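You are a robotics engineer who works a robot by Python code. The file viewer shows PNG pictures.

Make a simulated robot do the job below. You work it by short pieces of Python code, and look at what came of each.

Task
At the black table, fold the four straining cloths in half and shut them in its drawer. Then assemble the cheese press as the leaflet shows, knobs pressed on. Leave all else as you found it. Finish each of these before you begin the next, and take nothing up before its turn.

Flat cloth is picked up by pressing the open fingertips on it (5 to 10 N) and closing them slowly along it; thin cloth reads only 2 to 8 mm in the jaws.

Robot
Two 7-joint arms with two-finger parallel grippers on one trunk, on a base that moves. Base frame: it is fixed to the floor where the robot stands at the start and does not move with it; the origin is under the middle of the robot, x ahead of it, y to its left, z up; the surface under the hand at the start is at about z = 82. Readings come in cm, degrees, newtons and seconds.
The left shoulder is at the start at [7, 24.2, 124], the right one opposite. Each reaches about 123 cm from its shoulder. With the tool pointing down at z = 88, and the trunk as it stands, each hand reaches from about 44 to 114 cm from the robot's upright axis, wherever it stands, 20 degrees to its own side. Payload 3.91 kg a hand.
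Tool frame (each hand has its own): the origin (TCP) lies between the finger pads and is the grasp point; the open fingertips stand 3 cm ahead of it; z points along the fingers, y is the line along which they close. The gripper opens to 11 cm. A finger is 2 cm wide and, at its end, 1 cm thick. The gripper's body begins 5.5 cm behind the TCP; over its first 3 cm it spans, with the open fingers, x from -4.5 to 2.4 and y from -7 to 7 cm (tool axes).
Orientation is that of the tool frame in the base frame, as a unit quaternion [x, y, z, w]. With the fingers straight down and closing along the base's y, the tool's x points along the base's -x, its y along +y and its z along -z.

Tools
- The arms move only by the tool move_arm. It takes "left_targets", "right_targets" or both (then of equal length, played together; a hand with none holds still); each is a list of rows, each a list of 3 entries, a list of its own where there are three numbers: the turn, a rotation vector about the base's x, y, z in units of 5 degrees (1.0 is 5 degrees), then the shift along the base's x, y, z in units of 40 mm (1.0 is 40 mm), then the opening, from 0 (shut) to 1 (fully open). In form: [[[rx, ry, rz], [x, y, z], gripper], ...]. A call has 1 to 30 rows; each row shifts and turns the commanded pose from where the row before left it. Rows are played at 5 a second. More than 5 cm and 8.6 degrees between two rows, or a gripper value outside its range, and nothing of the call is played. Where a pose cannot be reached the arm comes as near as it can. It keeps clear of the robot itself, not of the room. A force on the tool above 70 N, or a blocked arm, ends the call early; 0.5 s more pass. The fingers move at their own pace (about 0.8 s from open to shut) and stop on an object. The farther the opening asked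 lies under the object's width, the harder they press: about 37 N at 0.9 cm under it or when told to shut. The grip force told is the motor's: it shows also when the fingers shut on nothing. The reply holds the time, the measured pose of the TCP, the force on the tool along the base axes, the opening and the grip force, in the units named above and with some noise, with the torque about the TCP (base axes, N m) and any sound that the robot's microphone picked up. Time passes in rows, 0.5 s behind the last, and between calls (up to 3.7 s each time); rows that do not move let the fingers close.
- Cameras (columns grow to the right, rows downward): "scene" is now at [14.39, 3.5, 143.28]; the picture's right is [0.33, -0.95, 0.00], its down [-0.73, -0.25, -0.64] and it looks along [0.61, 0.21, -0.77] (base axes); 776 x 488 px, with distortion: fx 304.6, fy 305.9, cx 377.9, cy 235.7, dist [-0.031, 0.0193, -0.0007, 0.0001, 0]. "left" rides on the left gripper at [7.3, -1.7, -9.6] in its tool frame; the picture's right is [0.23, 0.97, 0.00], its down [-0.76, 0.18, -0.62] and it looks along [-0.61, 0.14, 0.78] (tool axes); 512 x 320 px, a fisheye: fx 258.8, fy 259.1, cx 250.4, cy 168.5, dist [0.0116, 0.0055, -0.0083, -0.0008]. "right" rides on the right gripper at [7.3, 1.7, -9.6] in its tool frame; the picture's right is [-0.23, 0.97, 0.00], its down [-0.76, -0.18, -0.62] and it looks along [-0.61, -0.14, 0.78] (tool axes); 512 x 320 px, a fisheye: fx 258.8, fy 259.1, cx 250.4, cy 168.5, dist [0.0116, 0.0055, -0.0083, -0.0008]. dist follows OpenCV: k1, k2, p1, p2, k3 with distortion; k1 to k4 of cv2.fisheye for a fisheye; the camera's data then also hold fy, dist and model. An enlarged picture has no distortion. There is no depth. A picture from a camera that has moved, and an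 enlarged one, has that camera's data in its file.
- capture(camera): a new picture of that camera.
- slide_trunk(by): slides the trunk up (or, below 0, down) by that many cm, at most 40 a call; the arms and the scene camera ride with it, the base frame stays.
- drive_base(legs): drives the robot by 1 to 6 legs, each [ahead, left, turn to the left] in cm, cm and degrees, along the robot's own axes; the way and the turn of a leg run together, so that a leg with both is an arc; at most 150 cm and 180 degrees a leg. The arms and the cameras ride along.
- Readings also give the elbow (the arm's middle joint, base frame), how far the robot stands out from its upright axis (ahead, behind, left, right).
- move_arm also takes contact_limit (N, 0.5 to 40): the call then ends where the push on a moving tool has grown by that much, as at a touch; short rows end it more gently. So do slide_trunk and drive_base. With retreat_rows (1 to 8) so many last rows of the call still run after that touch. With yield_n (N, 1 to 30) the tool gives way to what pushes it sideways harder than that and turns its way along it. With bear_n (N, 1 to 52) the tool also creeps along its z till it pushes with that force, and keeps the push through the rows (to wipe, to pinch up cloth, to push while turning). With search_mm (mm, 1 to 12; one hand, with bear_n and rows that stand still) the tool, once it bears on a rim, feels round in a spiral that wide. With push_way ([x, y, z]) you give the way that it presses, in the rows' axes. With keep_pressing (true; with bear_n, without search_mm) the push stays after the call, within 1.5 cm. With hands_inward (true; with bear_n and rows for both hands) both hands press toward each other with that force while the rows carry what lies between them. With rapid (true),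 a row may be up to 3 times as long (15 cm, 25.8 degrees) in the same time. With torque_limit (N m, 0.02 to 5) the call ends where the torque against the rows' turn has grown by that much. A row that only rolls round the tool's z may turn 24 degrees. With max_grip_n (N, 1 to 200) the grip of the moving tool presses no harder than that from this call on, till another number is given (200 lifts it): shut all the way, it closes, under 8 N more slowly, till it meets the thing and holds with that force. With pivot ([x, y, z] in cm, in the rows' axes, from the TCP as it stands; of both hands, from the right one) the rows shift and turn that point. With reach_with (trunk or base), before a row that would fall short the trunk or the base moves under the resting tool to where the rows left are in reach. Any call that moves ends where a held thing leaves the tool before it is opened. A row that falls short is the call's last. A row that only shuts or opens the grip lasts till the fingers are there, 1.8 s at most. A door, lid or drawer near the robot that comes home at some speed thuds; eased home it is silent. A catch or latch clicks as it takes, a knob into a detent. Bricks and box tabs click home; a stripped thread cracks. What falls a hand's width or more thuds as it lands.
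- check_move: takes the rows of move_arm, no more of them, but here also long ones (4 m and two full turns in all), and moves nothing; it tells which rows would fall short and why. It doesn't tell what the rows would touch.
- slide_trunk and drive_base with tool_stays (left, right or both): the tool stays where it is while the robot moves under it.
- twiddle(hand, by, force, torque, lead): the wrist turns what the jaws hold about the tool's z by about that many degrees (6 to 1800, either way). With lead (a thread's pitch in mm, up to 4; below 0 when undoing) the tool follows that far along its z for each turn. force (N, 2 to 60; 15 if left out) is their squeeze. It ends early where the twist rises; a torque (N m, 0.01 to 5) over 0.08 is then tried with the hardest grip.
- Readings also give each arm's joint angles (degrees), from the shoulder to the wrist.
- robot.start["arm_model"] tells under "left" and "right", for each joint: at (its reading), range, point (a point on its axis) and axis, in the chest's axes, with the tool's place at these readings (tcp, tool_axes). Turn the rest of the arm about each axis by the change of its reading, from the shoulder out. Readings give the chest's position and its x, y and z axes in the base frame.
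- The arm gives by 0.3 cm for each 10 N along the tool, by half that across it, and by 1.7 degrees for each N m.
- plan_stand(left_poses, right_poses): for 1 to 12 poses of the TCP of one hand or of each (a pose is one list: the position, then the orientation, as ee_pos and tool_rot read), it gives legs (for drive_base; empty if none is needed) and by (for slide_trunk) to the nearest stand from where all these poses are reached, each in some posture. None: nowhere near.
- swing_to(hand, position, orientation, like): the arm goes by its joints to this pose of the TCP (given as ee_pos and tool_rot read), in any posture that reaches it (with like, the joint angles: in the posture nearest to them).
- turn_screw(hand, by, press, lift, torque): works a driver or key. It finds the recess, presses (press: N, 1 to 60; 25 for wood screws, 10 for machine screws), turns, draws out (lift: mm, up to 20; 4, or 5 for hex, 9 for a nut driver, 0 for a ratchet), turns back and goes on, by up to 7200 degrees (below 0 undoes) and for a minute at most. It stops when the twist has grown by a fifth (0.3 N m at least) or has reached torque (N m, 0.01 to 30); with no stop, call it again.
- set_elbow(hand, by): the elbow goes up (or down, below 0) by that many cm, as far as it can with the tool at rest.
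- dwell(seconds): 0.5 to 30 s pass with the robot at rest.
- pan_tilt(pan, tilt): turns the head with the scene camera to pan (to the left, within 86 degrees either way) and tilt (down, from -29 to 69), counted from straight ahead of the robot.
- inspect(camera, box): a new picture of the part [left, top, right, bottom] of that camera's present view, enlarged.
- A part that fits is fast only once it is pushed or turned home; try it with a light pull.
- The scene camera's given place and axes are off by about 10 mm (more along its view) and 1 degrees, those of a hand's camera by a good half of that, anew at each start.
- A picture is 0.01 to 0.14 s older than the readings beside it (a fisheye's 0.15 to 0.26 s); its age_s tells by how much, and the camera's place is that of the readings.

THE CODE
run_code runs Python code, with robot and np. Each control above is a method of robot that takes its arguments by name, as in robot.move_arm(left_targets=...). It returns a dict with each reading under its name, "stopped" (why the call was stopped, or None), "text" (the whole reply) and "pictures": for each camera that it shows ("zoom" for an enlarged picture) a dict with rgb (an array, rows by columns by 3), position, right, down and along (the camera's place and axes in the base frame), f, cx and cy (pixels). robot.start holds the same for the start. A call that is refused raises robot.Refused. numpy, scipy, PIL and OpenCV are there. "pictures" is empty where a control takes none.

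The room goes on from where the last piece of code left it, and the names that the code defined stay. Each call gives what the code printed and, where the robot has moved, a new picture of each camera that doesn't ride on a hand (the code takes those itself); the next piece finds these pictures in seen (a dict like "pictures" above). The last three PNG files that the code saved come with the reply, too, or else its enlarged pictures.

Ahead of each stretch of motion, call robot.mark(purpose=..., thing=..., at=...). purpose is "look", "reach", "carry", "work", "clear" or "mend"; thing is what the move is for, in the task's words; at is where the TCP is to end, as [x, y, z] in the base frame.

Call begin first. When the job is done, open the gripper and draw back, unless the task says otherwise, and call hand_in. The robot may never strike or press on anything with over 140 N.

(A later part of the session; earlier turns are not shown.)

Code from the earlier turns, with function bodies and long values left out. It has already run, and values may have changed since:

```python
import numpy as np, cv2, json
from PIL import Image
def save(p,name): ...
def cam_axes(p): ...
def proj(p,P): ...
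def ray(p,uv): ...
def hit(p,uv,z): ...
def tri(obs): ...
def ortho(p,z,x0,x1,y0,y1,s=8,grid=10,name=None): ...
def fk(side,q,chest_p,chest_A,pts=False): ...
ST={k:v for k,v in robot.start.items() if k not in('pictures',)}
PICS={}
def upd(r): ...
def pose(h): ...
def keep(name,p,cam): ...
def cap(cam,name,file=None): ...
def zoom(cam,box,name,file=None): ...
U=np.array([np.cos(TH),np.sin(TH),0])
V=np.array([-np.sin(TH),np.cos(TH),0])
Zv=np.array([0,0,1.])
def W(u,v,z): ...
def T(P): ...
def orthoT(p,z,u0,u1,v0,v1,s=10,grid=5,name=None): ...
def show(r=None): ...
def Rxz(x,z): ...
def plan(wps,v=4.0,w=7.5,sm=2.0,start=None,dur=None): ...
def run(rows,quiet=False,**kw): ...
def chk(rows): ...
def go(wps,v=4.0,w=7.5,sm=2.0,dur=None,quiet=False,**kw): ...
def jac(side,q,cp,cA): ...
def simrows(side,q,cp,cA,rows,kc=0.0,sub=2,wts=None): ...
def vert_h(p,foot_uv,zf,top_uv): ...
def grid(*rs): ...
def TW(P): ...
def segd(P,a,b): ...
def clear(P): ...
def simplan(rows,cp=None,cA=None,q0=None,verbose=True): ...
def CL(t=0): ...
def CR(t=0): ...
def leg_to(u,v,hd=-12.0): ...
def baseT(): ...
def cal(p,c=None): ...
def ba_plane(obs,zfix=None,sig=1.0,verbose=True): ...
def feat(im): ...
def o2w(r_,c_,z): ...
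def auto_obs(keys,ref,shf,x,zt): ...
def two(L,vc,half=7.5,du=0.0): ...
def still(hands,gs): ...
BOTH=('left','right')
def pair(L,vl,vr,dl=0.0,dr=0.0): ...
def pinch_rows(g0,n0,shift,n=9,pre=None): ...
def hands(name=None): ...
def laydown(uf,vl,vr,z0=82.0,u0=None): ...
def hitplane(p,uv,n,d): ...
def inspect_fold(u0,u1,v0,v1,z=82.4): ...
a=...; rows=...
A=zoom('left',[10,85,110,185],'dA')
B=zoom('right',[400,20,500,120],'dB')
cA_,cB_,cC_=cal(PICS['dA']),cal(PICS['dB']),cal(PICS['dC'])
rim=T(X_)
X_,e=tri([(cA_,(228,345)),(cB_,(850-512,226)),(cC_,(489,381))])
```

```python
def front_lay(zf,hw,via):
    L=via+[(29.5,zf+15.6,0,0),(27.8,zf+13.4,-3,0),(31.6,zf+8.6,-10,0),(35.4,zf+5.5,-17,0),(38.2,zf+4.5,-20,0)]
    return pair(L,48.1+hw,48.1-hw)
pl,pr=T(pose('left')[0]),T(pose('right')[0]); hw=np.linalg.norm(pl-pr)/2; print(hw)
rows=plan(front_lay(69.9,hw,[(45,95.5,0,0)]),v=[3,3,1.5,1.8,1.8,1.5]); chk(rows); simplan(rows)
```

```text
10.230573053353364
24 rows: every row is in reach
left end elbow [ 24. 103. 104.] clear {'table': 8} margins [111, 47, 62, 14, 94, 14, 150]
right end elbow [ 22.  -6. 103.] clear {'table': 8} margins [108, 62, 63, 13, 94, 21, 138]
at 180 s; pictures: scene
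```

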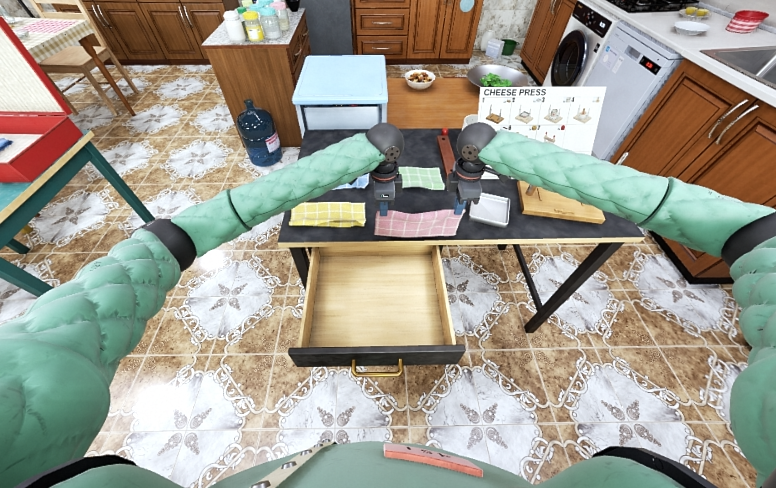

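```python
robot.mark(purpose='carry',thing='pink straining cloth',at=W(38.2,58.3,74.4).tolist())
r=run(rows); a=hands('a.png'); zoom('scene',[280,225,480,370],'t','b.png')
```

```text
left T [38.19 58.23 74.36] F(T) [-0.4 -0.8  0.1] w 0.2 gf 37.2 elbowT [ 20. 102.  99.] q [39, 35, -72, 105, 65, -94, -26]
right T [38.09 37.81 74.34] F(T) [0.4 0.4 0.2] w 0.2 gf 36.8 elbowT [ 23.  -6. 105.] q [48, 39, -84, 105, 71, -86, -24]
  | left joints allow a turn about the tool's z of: [150.0, -210.0]
  | right joints allow a turn about the tool's z of: [210.0, -150.0]
at 186 s; pictures: scene, a.png, b.png
```

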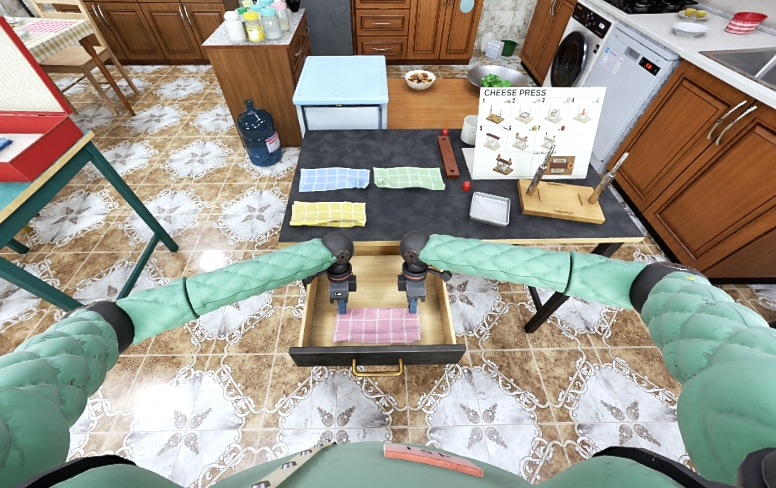

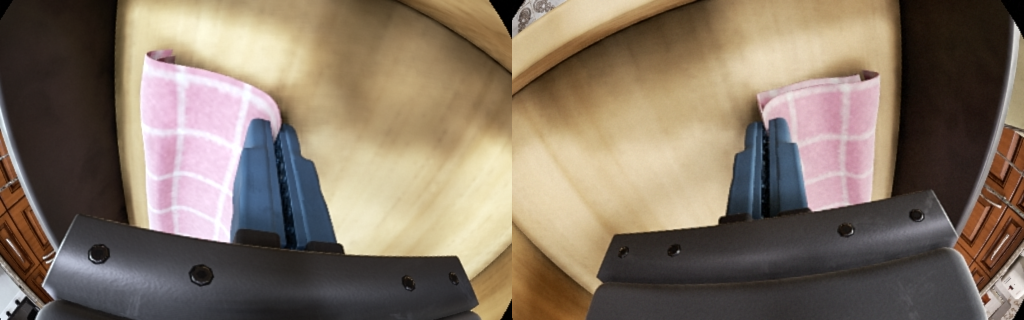

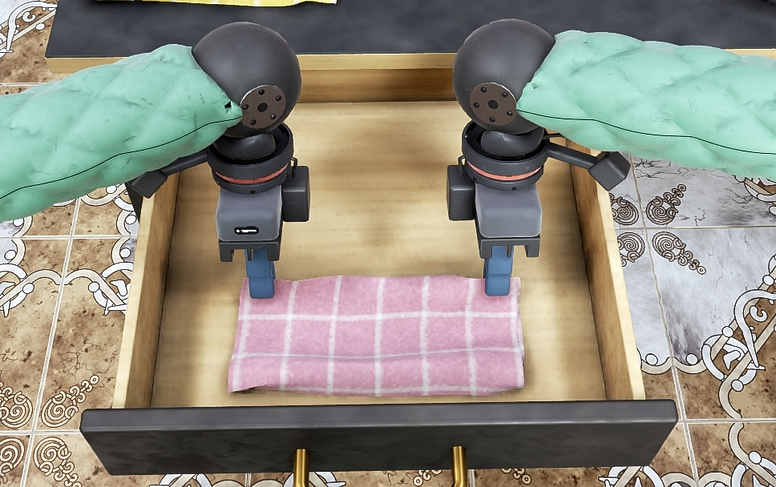

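```python
ims=[orthoT(cal(PICS[k]),70.3,22,44,32,64,s=18,grid=2) for k in ('tL','tR')]
Image.fromarray(np.hstack(ims)).save('c.png')
a=zoom('left',[125,30,300,160],'t')['rgb']; b=zoom('right',[225,40,400,170],'t2')['rgb']
Image.fromarray(np.hstack([a,b])).save('a.png')
```

```text
at 186 s; pictures: c.png, a.png
```

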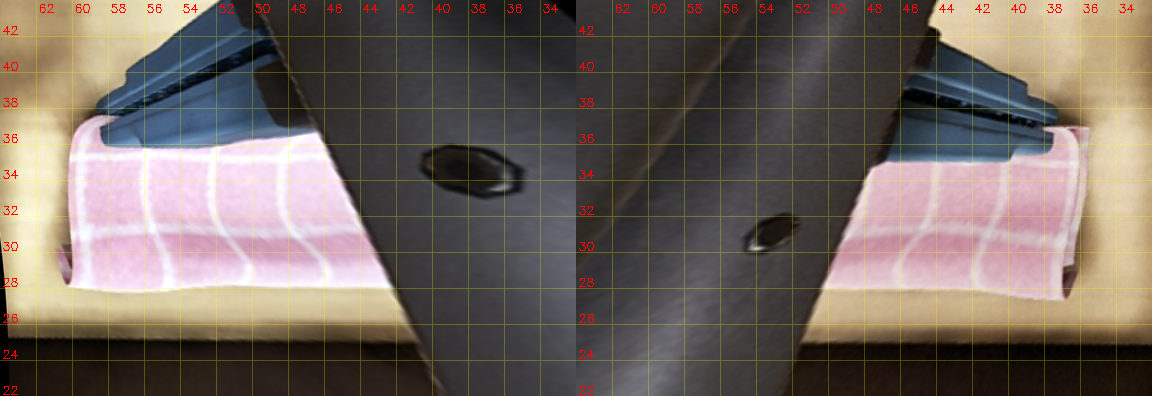

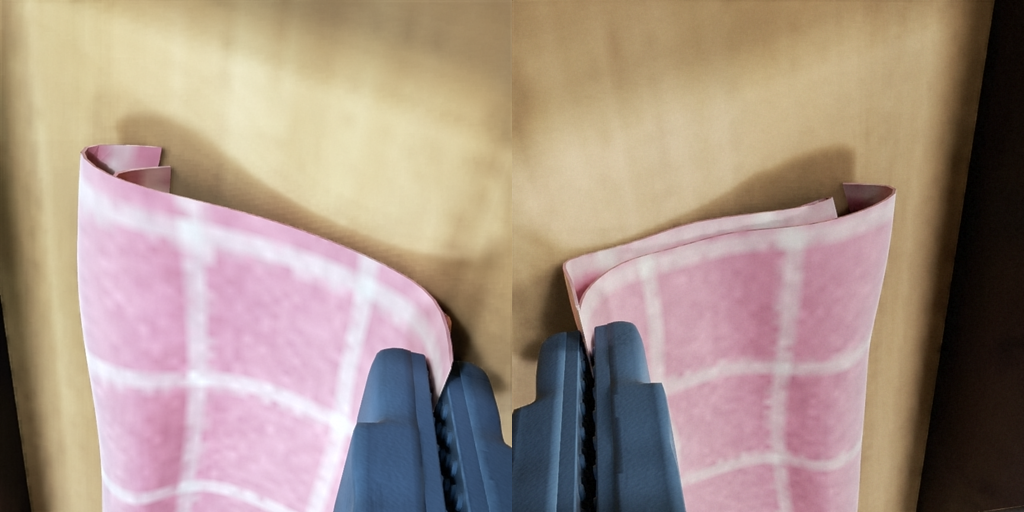

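```python
robot.mark(purpose='mend',thing='pink straining cloth',at=W(42.4,58.3,74.4).tolist())
r=run(plan(pair([(42.5,74.5,-12,0)],48.1+hw,48.1-hw),v=1.3)); hands()
ims=[orthoT(cal(PICS[k]),70.3,22,46,32,64,s=18,grid=2) for k in ('tL','tR')]
Image.fromarray(np.hstack(ims)).save('c.png')
a=zoom('left',[105,20,300,160],'t')['rgb']; b=zoom('right',[225,30,420,170],'t2')['rgb']
Image.fromarray(np.hstack([a,b])).save('a.png')
```

```text
left T [42.51 58.36 74.54] F(T) [-0.3 -0.6  0. ] w 0.2 gf 37.1 elbowT [ 21. 102. 100.] q [40, 35, -72, 103, 59, -92, -26]
right T [42.45 37.83 74.46] F(T) [ 0.4 -0.   0.5] w 0.2 gf 36.6 elbowT [ 24.  -6. 105.] q [50, 38, -84, 104, 65, -84, -25]
  | left joints allow a turn about the tool's z of: [150.0, -220.0]
  | right joints allow a turn about the tool's z of: [220.0, -150.0]
at 187 s; pictures: scene, c.png, a.png
```

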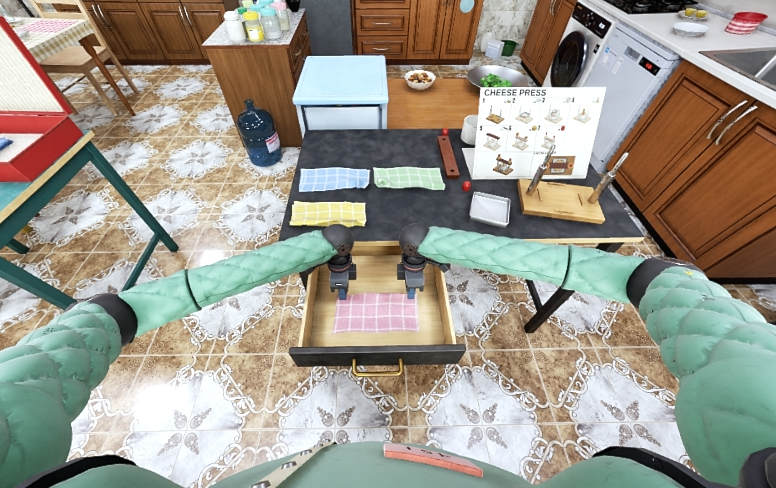

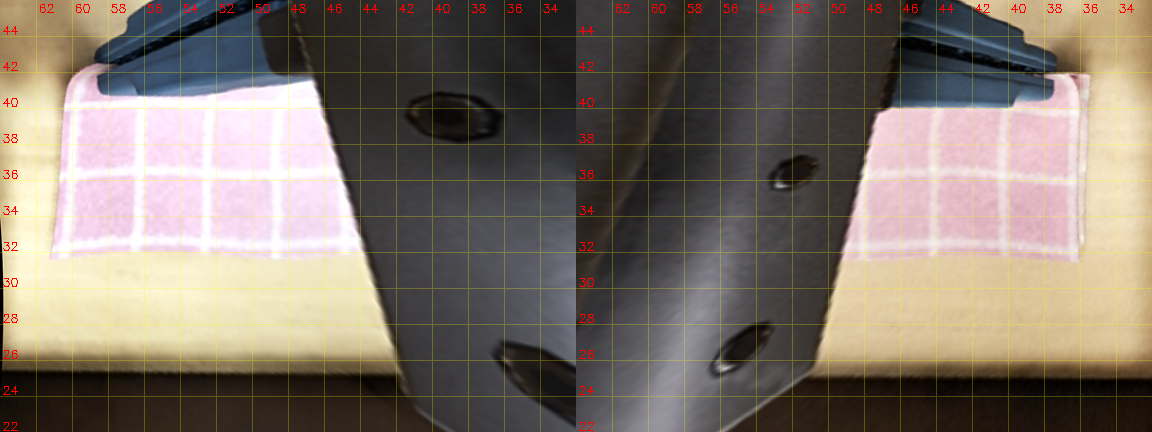

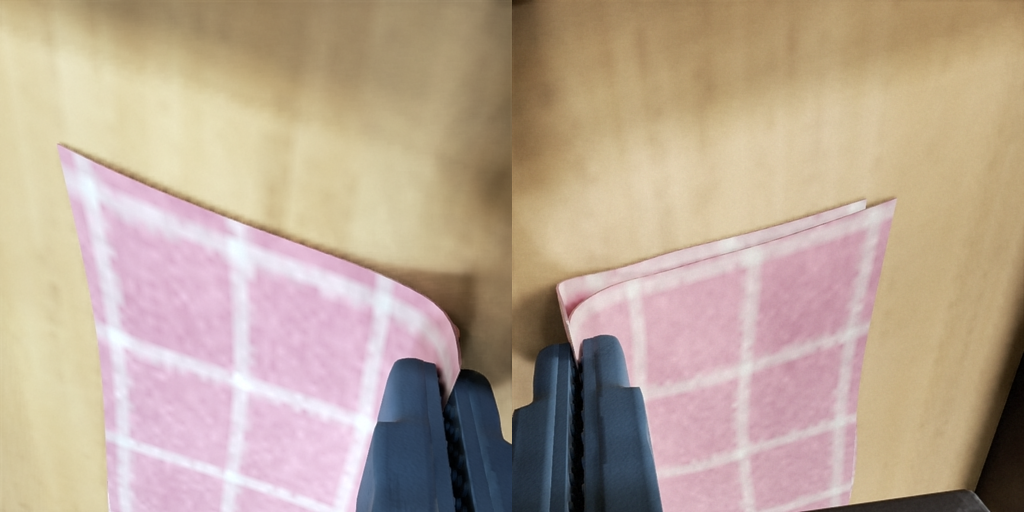

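```python
robot.mark(purpose='clear',thing='pink straining cloth',at=W(44.5,58.3,80).tolist())
rows=plan(pair([(44.6,74.9,-10,0.22),(44.8,81,-3,0.3)],48.1+hw,48.1-hw),v=[1.2,2.5],sm=1.2)
s=still(BOTH,[0.12,0.2]); r=run({h:s[h]+[[x[0],x[1],max(x[2],0.2)] for x in rows[h]] for h in BOTH},quiet=True)
a=hands('b.png')
robot.mark(purpose='reach',thing='yellow straining cloth',at=W(60.6,73.7,85).tolist())
wp={'left':[(W(46.5,61,88.5),CL(0),0.36),(W(57,71.5,91),CL(0),0.36),(W(60.7,73.6,89.5),CL(0),0.36),(W(60.7,73.6,87.2),CL(0),0.36)],
    'right':[(W(46.5,40.6,88.5),CR(0),0.36),(W(57,51,91),CR(0),0.36),(W(60.9,53.4,89.5),CR(0),0.36),(W(60.9,53.4,87.2),CR(0),0.36)]}
rows=plan(wp,v=[4,4,3,2]); chk(rows); r=run(rows)
inspect_fold(54,76,48,80); zoom('scene',[295,255,465,355],'t','b.png')
```

```text
11 rows: every row is in reach
left T [60.73 73.58 87.21] F(T) [-0.2 -0.   0.1] w 3.99 gf 0.1 elbowT [ 24. 108. 109.] q [51, 43, -65, 97, 62, -90, -42]
right T [60.92 53.39 87.22] F(T) [0.3 0.2 0.7] w 3.99 gf 0.1 elbowT [ 36.   9. 110.] q [62, 20, -81, 88, 64, -88, -25]
  | left joints allow a turn about the tool's z of: [130.0, -240.0]
  | right joints allow a turn about the tool's z of: [240.0, -150.0]
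at 193 s; pictures: scene, a.png, c.png, b.png
```

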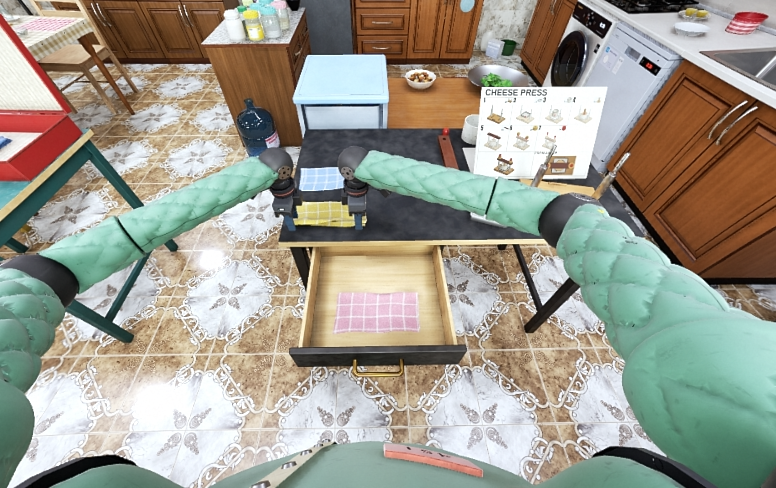

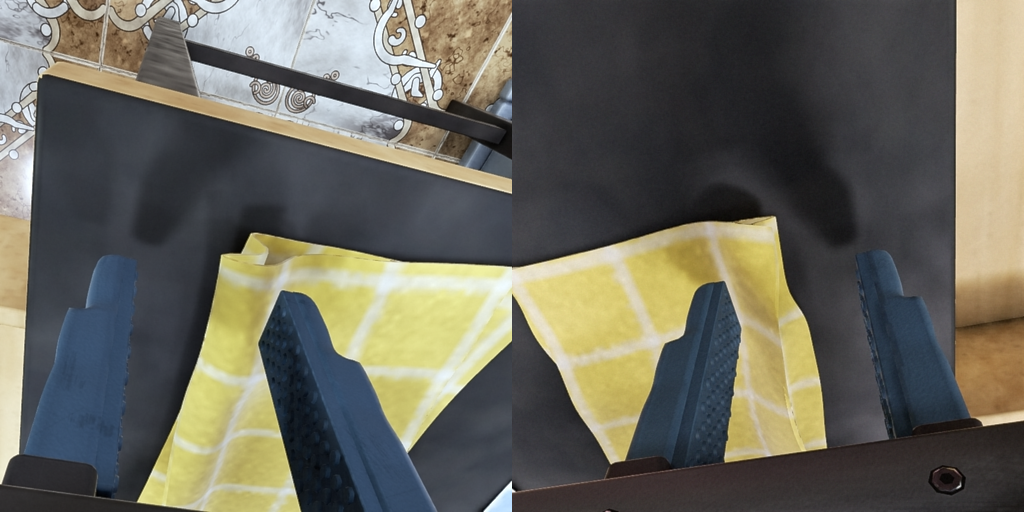

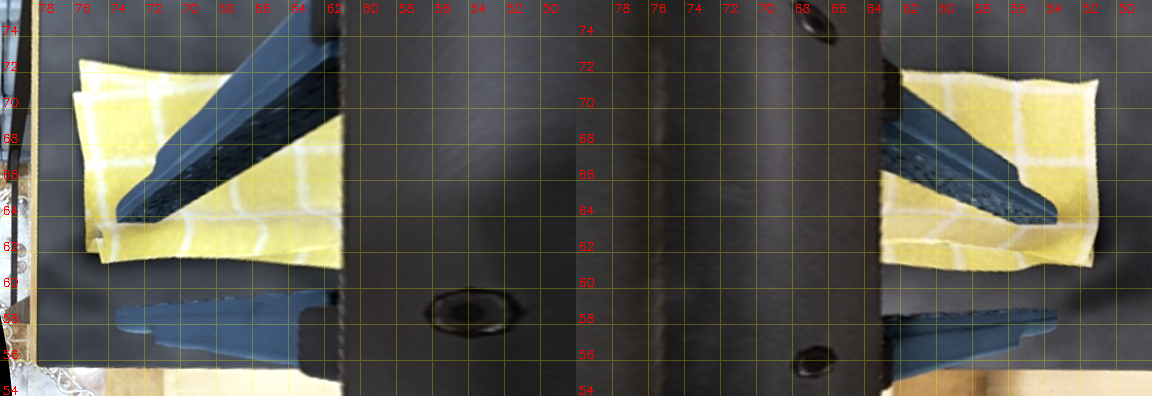

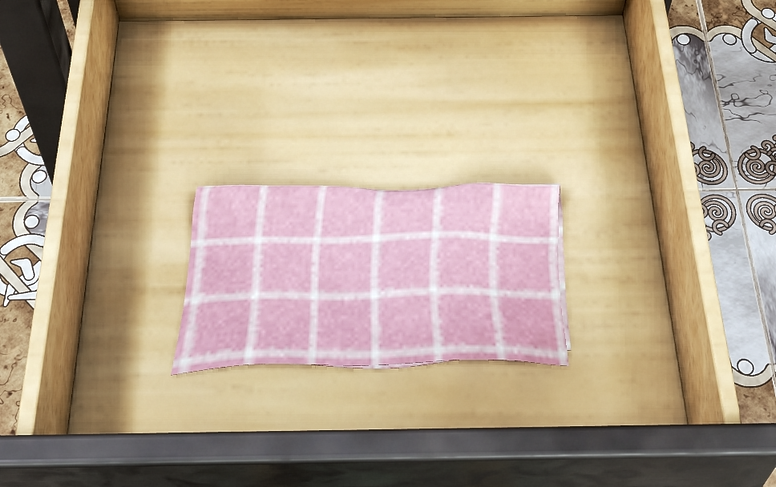

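```python
robot.mark(purpose='work',thing='yellow straining cloth',at=W(63.2,73.6,85).tolist())
ra=pinch_rows(0.36,9,2.5); rb=pinch_rows(0.36,9,1.8); rows={'left':ra['left'][:-1],'right':rb['right'][:-1]}
r=run(rows,bear_n=8)
a=hands()
if min(ST[h+'_grip_width'] for h in BOTH)>0.05:
    pl,pr=T(pose('left')[0]),T(pose('right')[0]); dl=(pl[0]-pr[0])/2; um=(pl[0]+pr[0])/2
    robot.mark(purpose='carry',thing='yellow straining cloth',at=W(56,73,97).tolist())
    rows=plan(pair([(um,88,0,0),(um-1,95,0,0),(um-7,97,0,0)],pl[1]+0.15,pr[1]-0.15,dl,-dl),v=[1.2,2,2.5])
    r=run(rows); a=np.vstack([a,hands()])
Image.fromarray(a).save('a.png'); zoom('scene',[260,165,400,265],'t','b.png')
a=zoom('left',[200,25,360,185],'t')['rgb']; b=zoom('right',[170,30,330,190],'t2')['rgb']
Image.fromarray(np.hstack([a,b])).save('c.png')
```

```text
left T [63.09 73.52 85.23] F(T) [-4.2  0.6  8.9] w 0.0 gf 26.9 elbowT [ 25. 107. 108.] q [51, 41, -65, 92, 61, -88, -45]
right T [62.58 53.54 85.28] F(T) [-3.6  0.8  6.3] w 0.63 gf 4.0 elbowT [ 36.  11. 110.] q [62, 19, -81, 83, 63, -86, -27]
  | left joints allow a turn about the tool's z of: [130.0, -270.0]
  | right joints allow a turn about the tool's z of: [240.0, -140.0]
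at 197 s; pictures: scene, a.png, b.png, c.png
```

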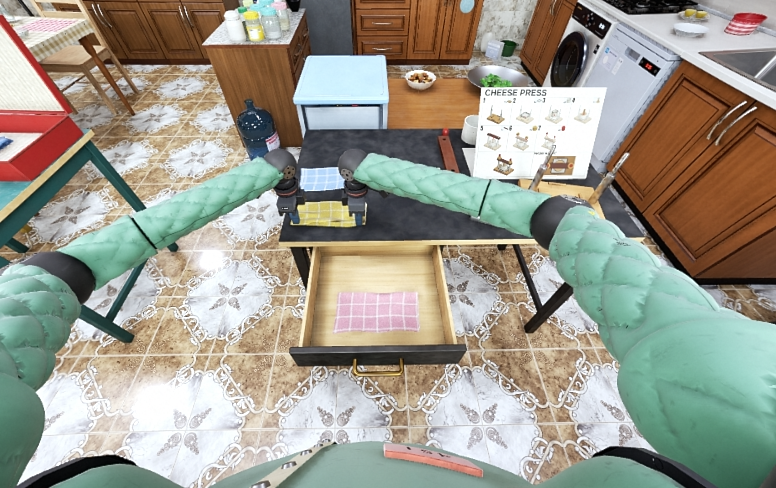

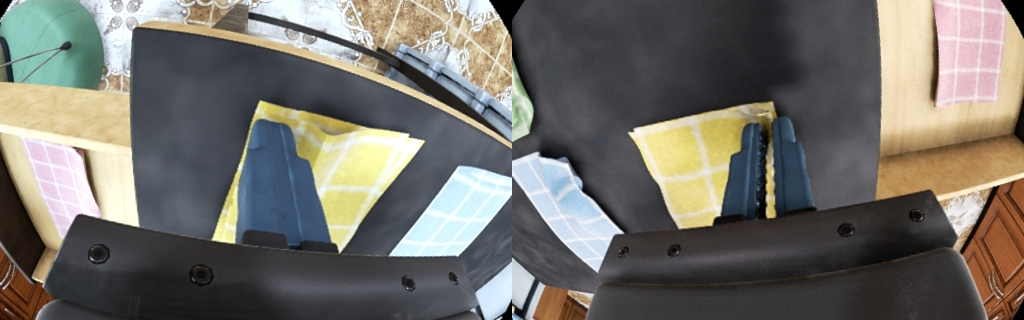

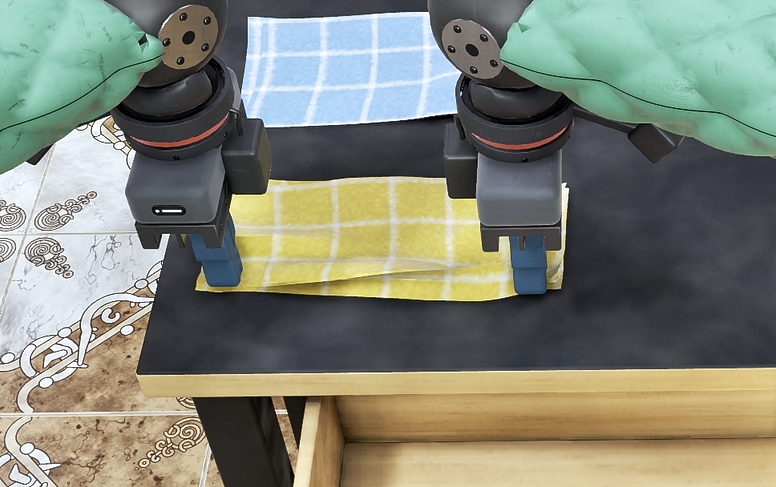

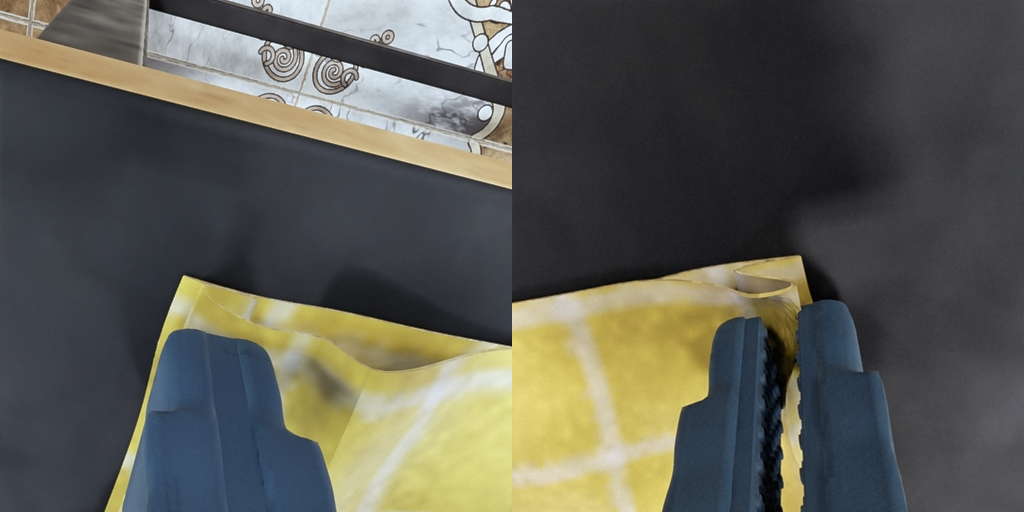

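```python
robot.mark(purpose='mend',thing='yellow straining cloth',at=W(61.7,73.5,86).tolist())
p0=pose('left')[0]
rows={'left':[[[0,0,0],[0,0,1.3/4],0.0],[[0,0,0],(-0.7*U/4).tolist(),0.2],[[0,0,0],(-0.7*U/4).tolist(),0.34]]}
r=run(rows); inspect_fold(54,76,48,80,z=82.2)
```

```text
left T [61.8  73.65 86.12] F(T) [-0.1 -0.   0.1] w 3.7 gf 0.0 elbowT [ 24. 107. 108.] q [51, 42, -65, 95, 61, -89, -43]
right T [62.61 53.53 85.28] F(T) [-3.1  1.3  7.2] w 0.2 gf 35.2 elbowT [ 36.  11. 110.] q [62, 19, -81, 84, 63, -87, -27]
  | left joints allow a turn about the tool's z of: [130.0, -250.0]
at 199 s; pictures: scene, a.png, c.png
```

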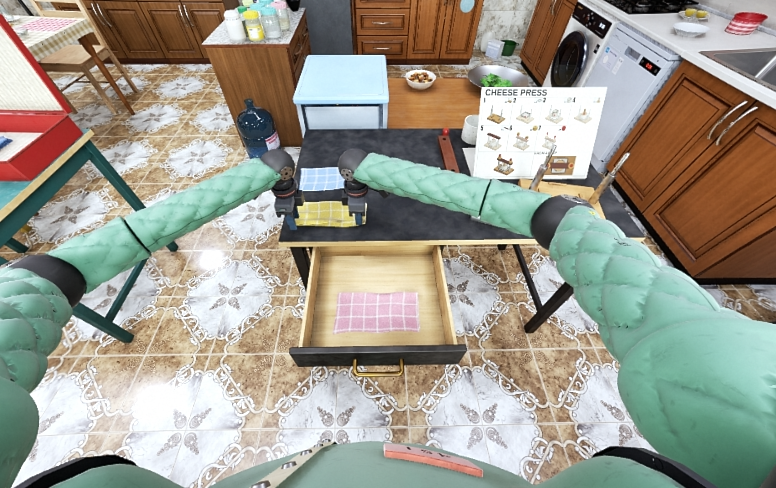

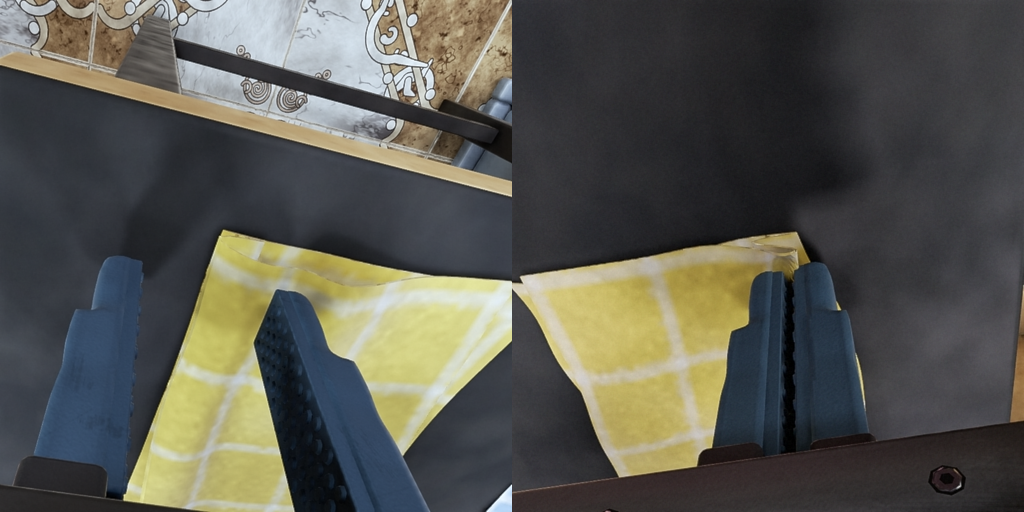

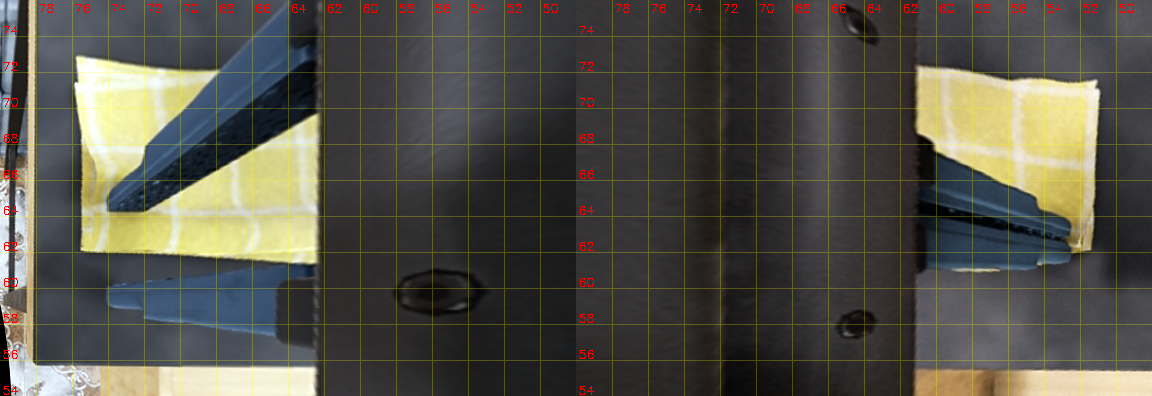

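```python
robot.mark(purpose='mend',thing='yellow straining cloth',at=W(71,73.3,85).tolist())
r=go({'left':[(W(64,73.5,87),CL(0),0.34),(W(67.4,73.3,86.6),CL(0),0.3),(W(67.4,73.3,85.7),CL(0),0.3)]},v=2.5,sm=1.2,quiet=True)
rows={'left':[[[0,0,0],[0,0,0],0.3]]*6+[[[0,0,0],(U*3.6/6/4).tolist(),0.3]]*6}
r=run(rows,bear_n=5)
p0=pose('left')[0]
r=go({'left':[(p0+Zv*1.8,CL(0),0.32),(W(63.7,73.5,87),CL(0),0.34),(W(63.6,73.5,86.3),CL(0),0.34)]},v=2.5,sm=1.2)
inspect_fold(54,78,48,80,z=82.2); zoom('scene',[270,185,385,240],'t','b.png')
```

```text
left T [71.01 73.19 85.17] F(T) [-1.4 -0.6  3.9] w 3.33 gf 0.0 elbowT [ 29. 102. 109.] q [55, 35, -64, 79, 61, -88, -51]
right T [62.61 53.54 85.28] F(T) [-2.7  1.3  6.7] w 0.2 gf 34.8 elbowT [ 36.  11. 110.] q [62, 19, -81, 84, 63, -87, -27]
  | left joints allow a turn about the tool's z of: [120.0, -270.0]
left T [63.59 73.64 86.2 ] F(T) [-0.1 -0.   0.4] w 3.66 gf 0.1 elbowT [ 25. 106. 108.] q [51, 41, -64, 92, 61, -89, -45]
right T [62.61 53.53 85.28] F(T) [-3.2  1.5  7. ] w 0.2 gf 35.4 elbowT [ 36.  11. 110.] q [62, 19, -81, 84, 63, -87, -27]
  | left joints allow a turn about the tool's z of: [130.0, -250.0]
at 205 s; pictures: scene, a.png, c.png, b.png
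```

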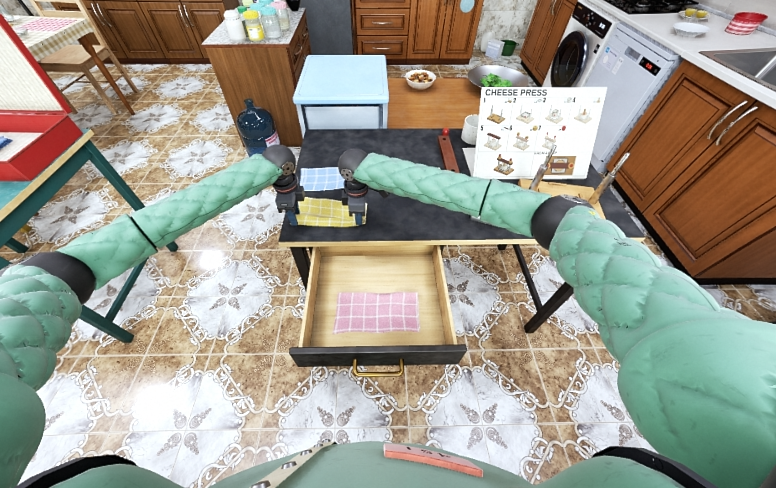

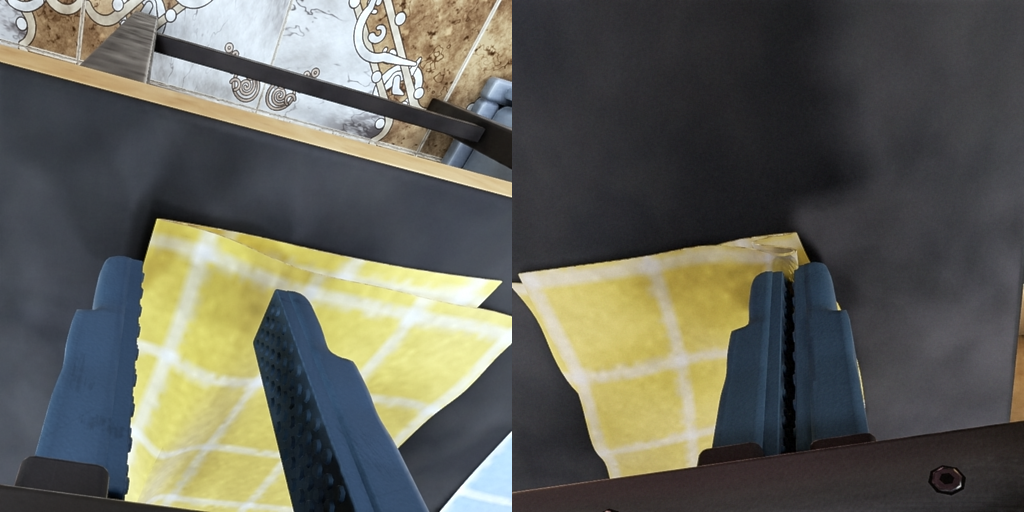

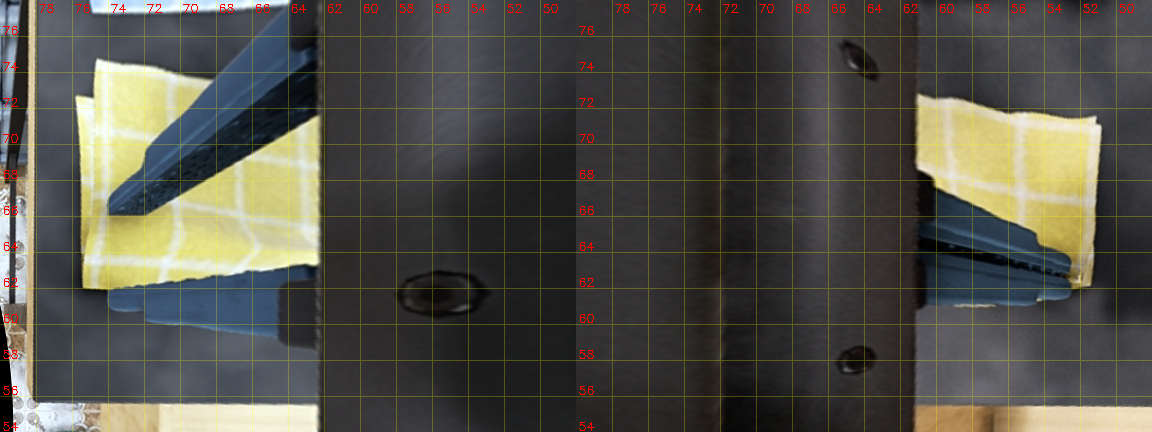

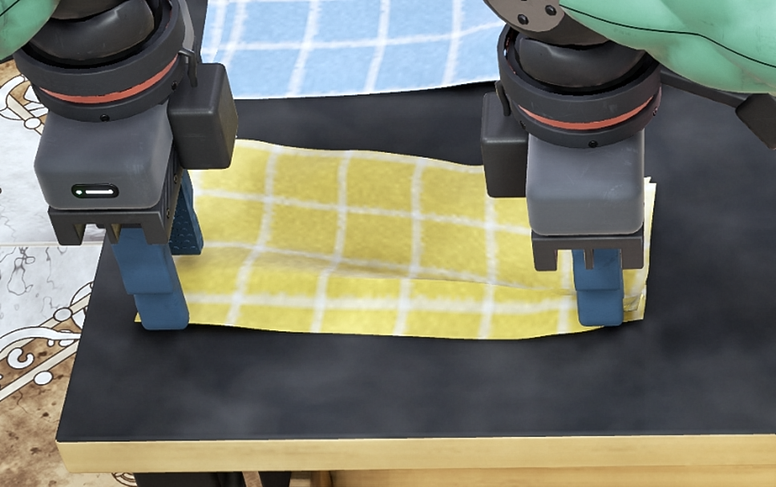

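```python
robot.mark(purpose='work',thing='yellow straining cloth',at=W(63.6,73.5,85).tolist())
r=run(still(['left'],[0.34]*6+list(np.linspace(0.34,0,9)[1:])+[0]),bear_n=9)
a=hands()
if min(ST[h+'_grip_width'] for h in BOTH)>0.05:
    pl,pr=T(pose('left')[0]),T(pose('right')[0]); dl=(pl[0]-pr[0])/2; um=(pl[0]+pr[0])/2
    robot.mark(purpose='carry',thing='yellow straining cloth',at=W(56,73,97).tolist())
    rows=plan(pair([(um,88,0,0),(um-1,95.5,0,0),(um-7,98,0,0)],pl[1]+0.1,pr[1]-0.1,dl,-dl),v=[1.2,2,2.5])
    r=run(rows); a=np.vstack([a,hands()])
Image.fromarray(a).save('a.png'); zoom('scene',[260,165,400,265],'t','b.png')
a=zoom('left',[200,25,360,185],'t')['rgb']; b=zoom('right',[170,30,330,190],'t2')['rgb']
Image.fromarray(np.hstack([a,b])).save('c.png')
```

```text
left T [63.62 73.59 85.16] F(T) [-1.5  1.   8.7] w 0.63 gf 19.1 elbowT [ 25. 106. 108.] q [50, 40, -64, 91, 60, -88, -46]
right T [62.6  53.52 85.28] F(T) [-2.8  1.5  6.6] w 0.2 gf 35.1 elbowT [ 36.  11. 110.] q [62, 19, -81, 83, 63, -87, -28]
  | left_mean force: [-0.83, 0.59, 8.25]
  | right_mean force: [-2.42, 1.99, 6.76]
  | left joints allow a turn about the tool's z of: [130.0, -270.0]
left T [56.67 73.7  97.54] F(T) [-0.  -1.7  0.3] w 0.2 gf 36.7 elbowT [ 23. 111. 112.] q [52, 47, -59, 108, 67, -98, -37]
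right T [55.72 53.36 97.75] F(T) [0.3 1.8 0.2] w 0.2 gf 35.4 elbowT [ 36.   7. 114.] q [66, 24, -77, 100, 68, -96, -18]
  | left joints allow a turn about the tool's z of: [140.0, -220.0]
  | right joints allow a turn about the tool's z of: [200.0, -150.0]
at 218 s; pictures: scene, a.png, b.png, c.png
```

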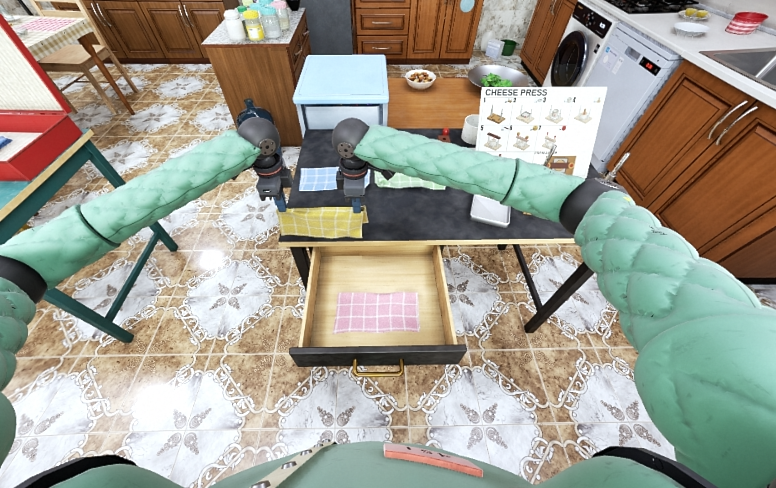

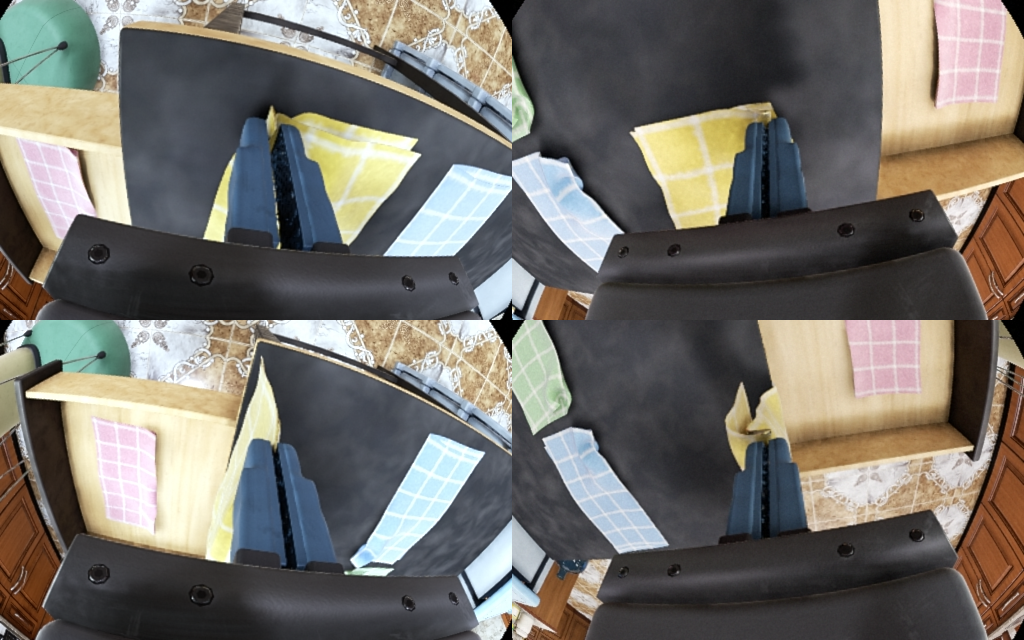

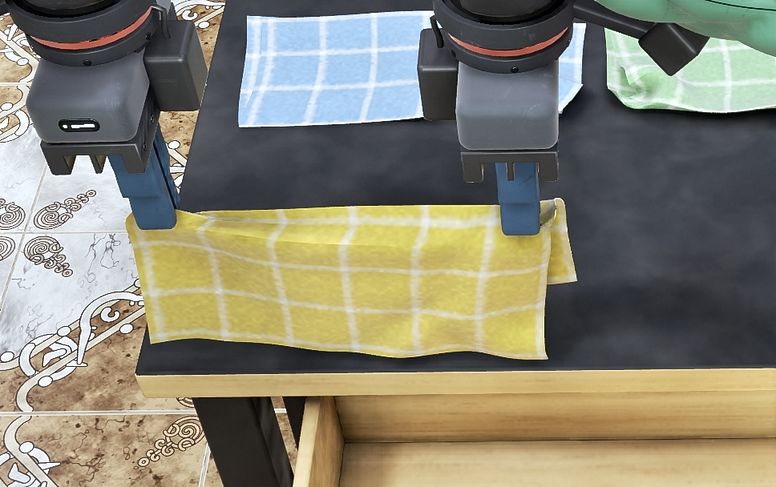

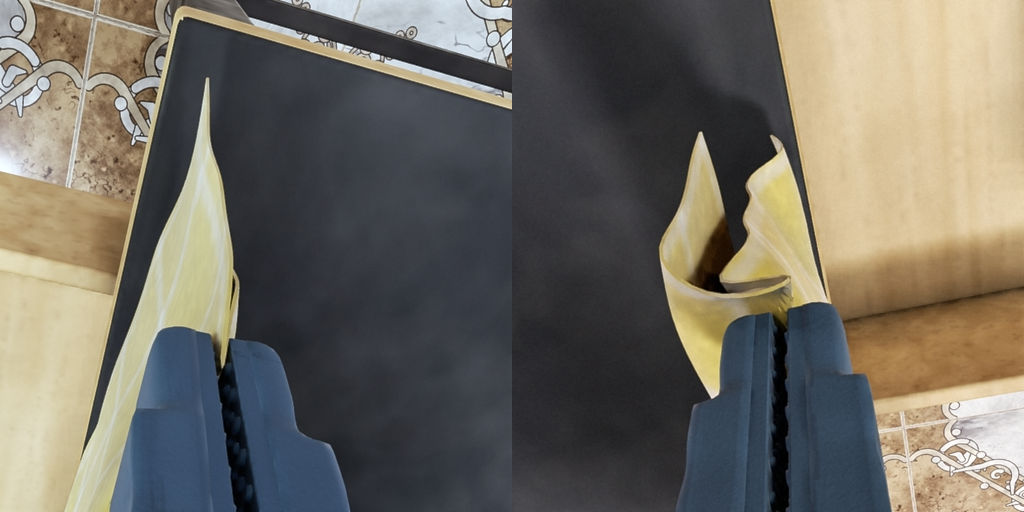

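```python
pl,pr=T(pose('left')[0]),T(pose('right')[0]); hw=np.linalg.norm(pl-pr)/2-0.03
robot.mark(purpose='carry',thing='yellow straining cloth',at=W(39.5,58.3,74.8).tolist())
rows=plan(pair([(44,96.5,0,0),(29.5,90.5,0,0),(27,88,0,0),(27.5,85.6,-2,0),(32,79.6,-10,0),(36.4,75.9,-17,0),(39.7,74.8,-20,0)],48.1+hw,48.1-hw),v=[3.2,3.2,1.3,1.3,1.8,1.8,1.5]); chk(rows)
r=run(rows); hands('a.png'); zoom('scene',[295,255,465,355],'t','b.png')
ims=[orthoT(cal(PICS[k]),70.5,22,46,32,64,s=18,grid=2) for k in ('tL','tR')]
Image.fromarray(np.hstack(ims)).save('c.png')
```

```text
28 rows: every row is in reach
left T [39.59 58.18 74.89] F(T) [-0.4 -1.4 -0.1] w 0.2 gf 36.6 elbowT [ 22. 102. 100.] q [42, 35, -75, 104, 67, -93, -25]
right T [39.75 37.92 74.79] F(T) [0.3 1.  0.3] w 0.2 gf 34.8 elbowT [ 23.  -5. 105.] q [49, 38, -83, 104, 72, -87, -26]
  | left joints allow a turn about the tool's z of: [150.0, -210.0]
  | right joints allow a turn about the tool's z of: [210.0, -140.0]
at 225 s; pictures: scene, a.png, b.png, c.png
```

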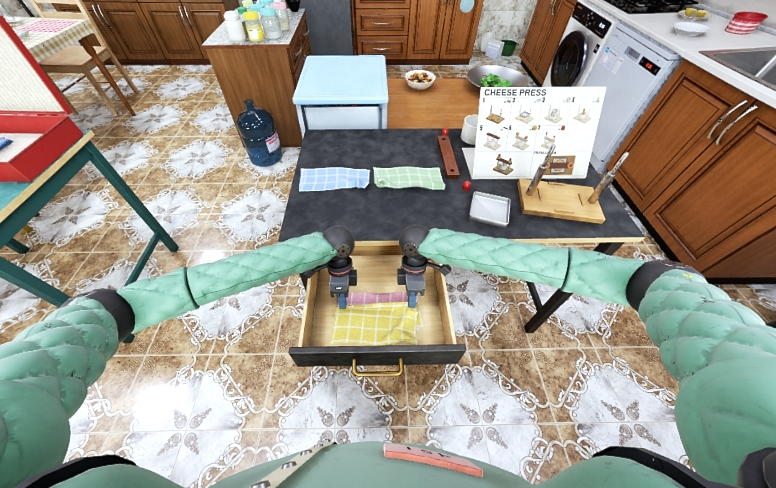

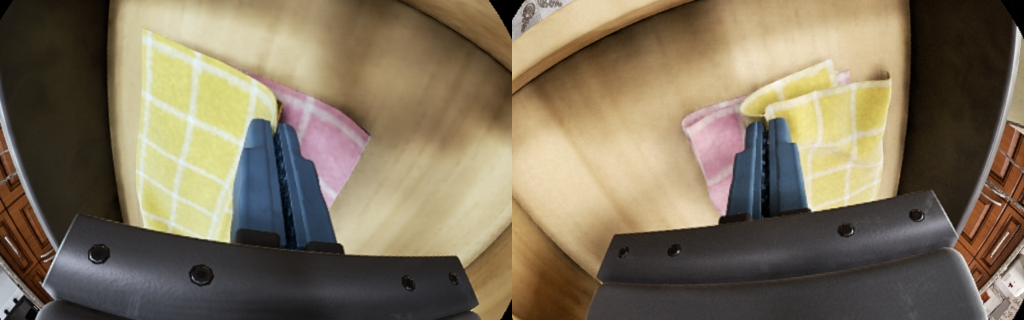

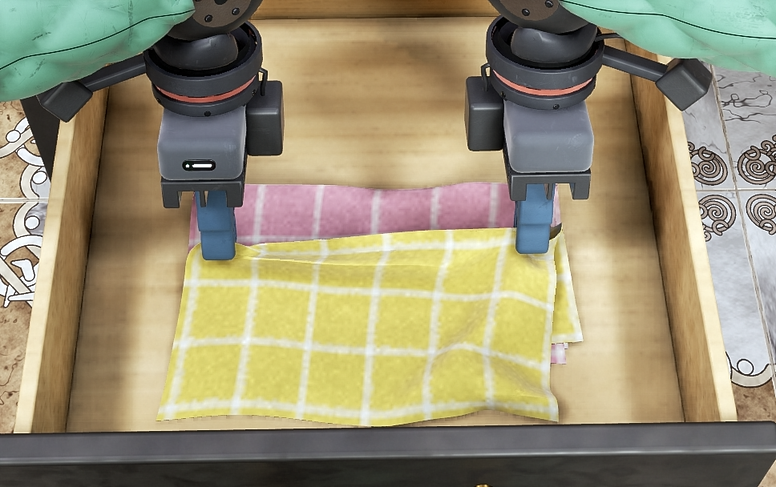

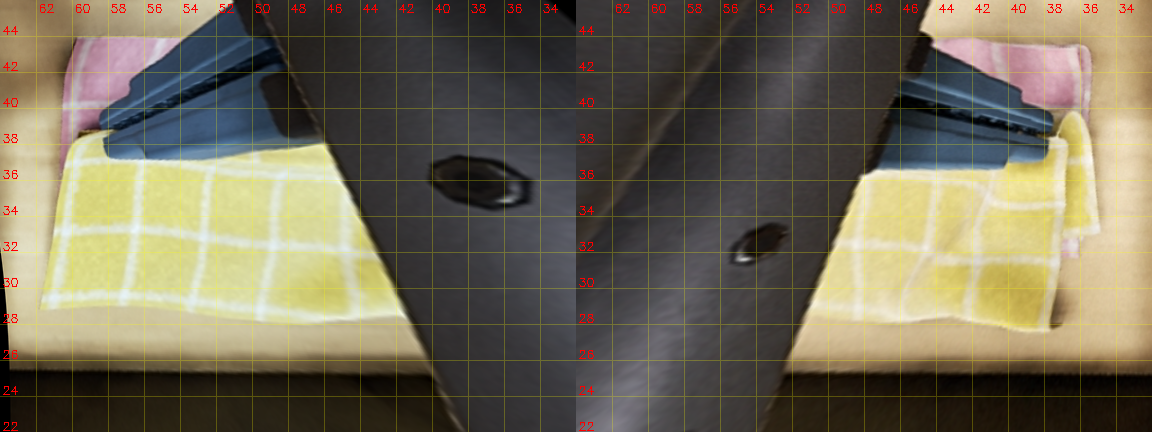

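```python
robot.mark(purpose='work',thing='yellow straining cloth',at=W(42.6,58.3,74.6).tolist())
r=run(plan(pair([(42.8,74.7,-12,0)],48.1+hw,48.1-hw,-0.3,0.3),v=1.3)); hands()
ims=[orthoT(cal(PICS[k]),70.5,22,48,32,64,s=18,grid=2) for k in ('tL','tR')]
Image.fromarray(np.hstack(ims)).save('c.png')
a=zoom('left',[105,20,300,160],'t')['rgb']; b=zoom('right',[210,30,405,170],'t2')['rgb']
Image.fromarray(np.hstack([a,b])).save('a.png')
```

```text
left T [42.57 58.26 74.68] F(T) [-0.6 -1.6  0.1] w 0.2 gf 37.1 elbowT [ 22. 102. 101.] q [43, 35, -75, 103, 61, -90, -26]
right T [43.11 37.96 74.66] F(T) [0.1 1.3 0.2] w 0.2 gf 35.0 elbowT [ 24.  -5. 106.] q [50, 38, -84, 103, 66, -84, -25]
  | left joints allow a turn about the tool's z of: [150.0, -220.0]
  | right joints allow a turn about the tool's z of: [220.0, -150.0]
at 226 s; pictures: scene, c.png, a.png
```

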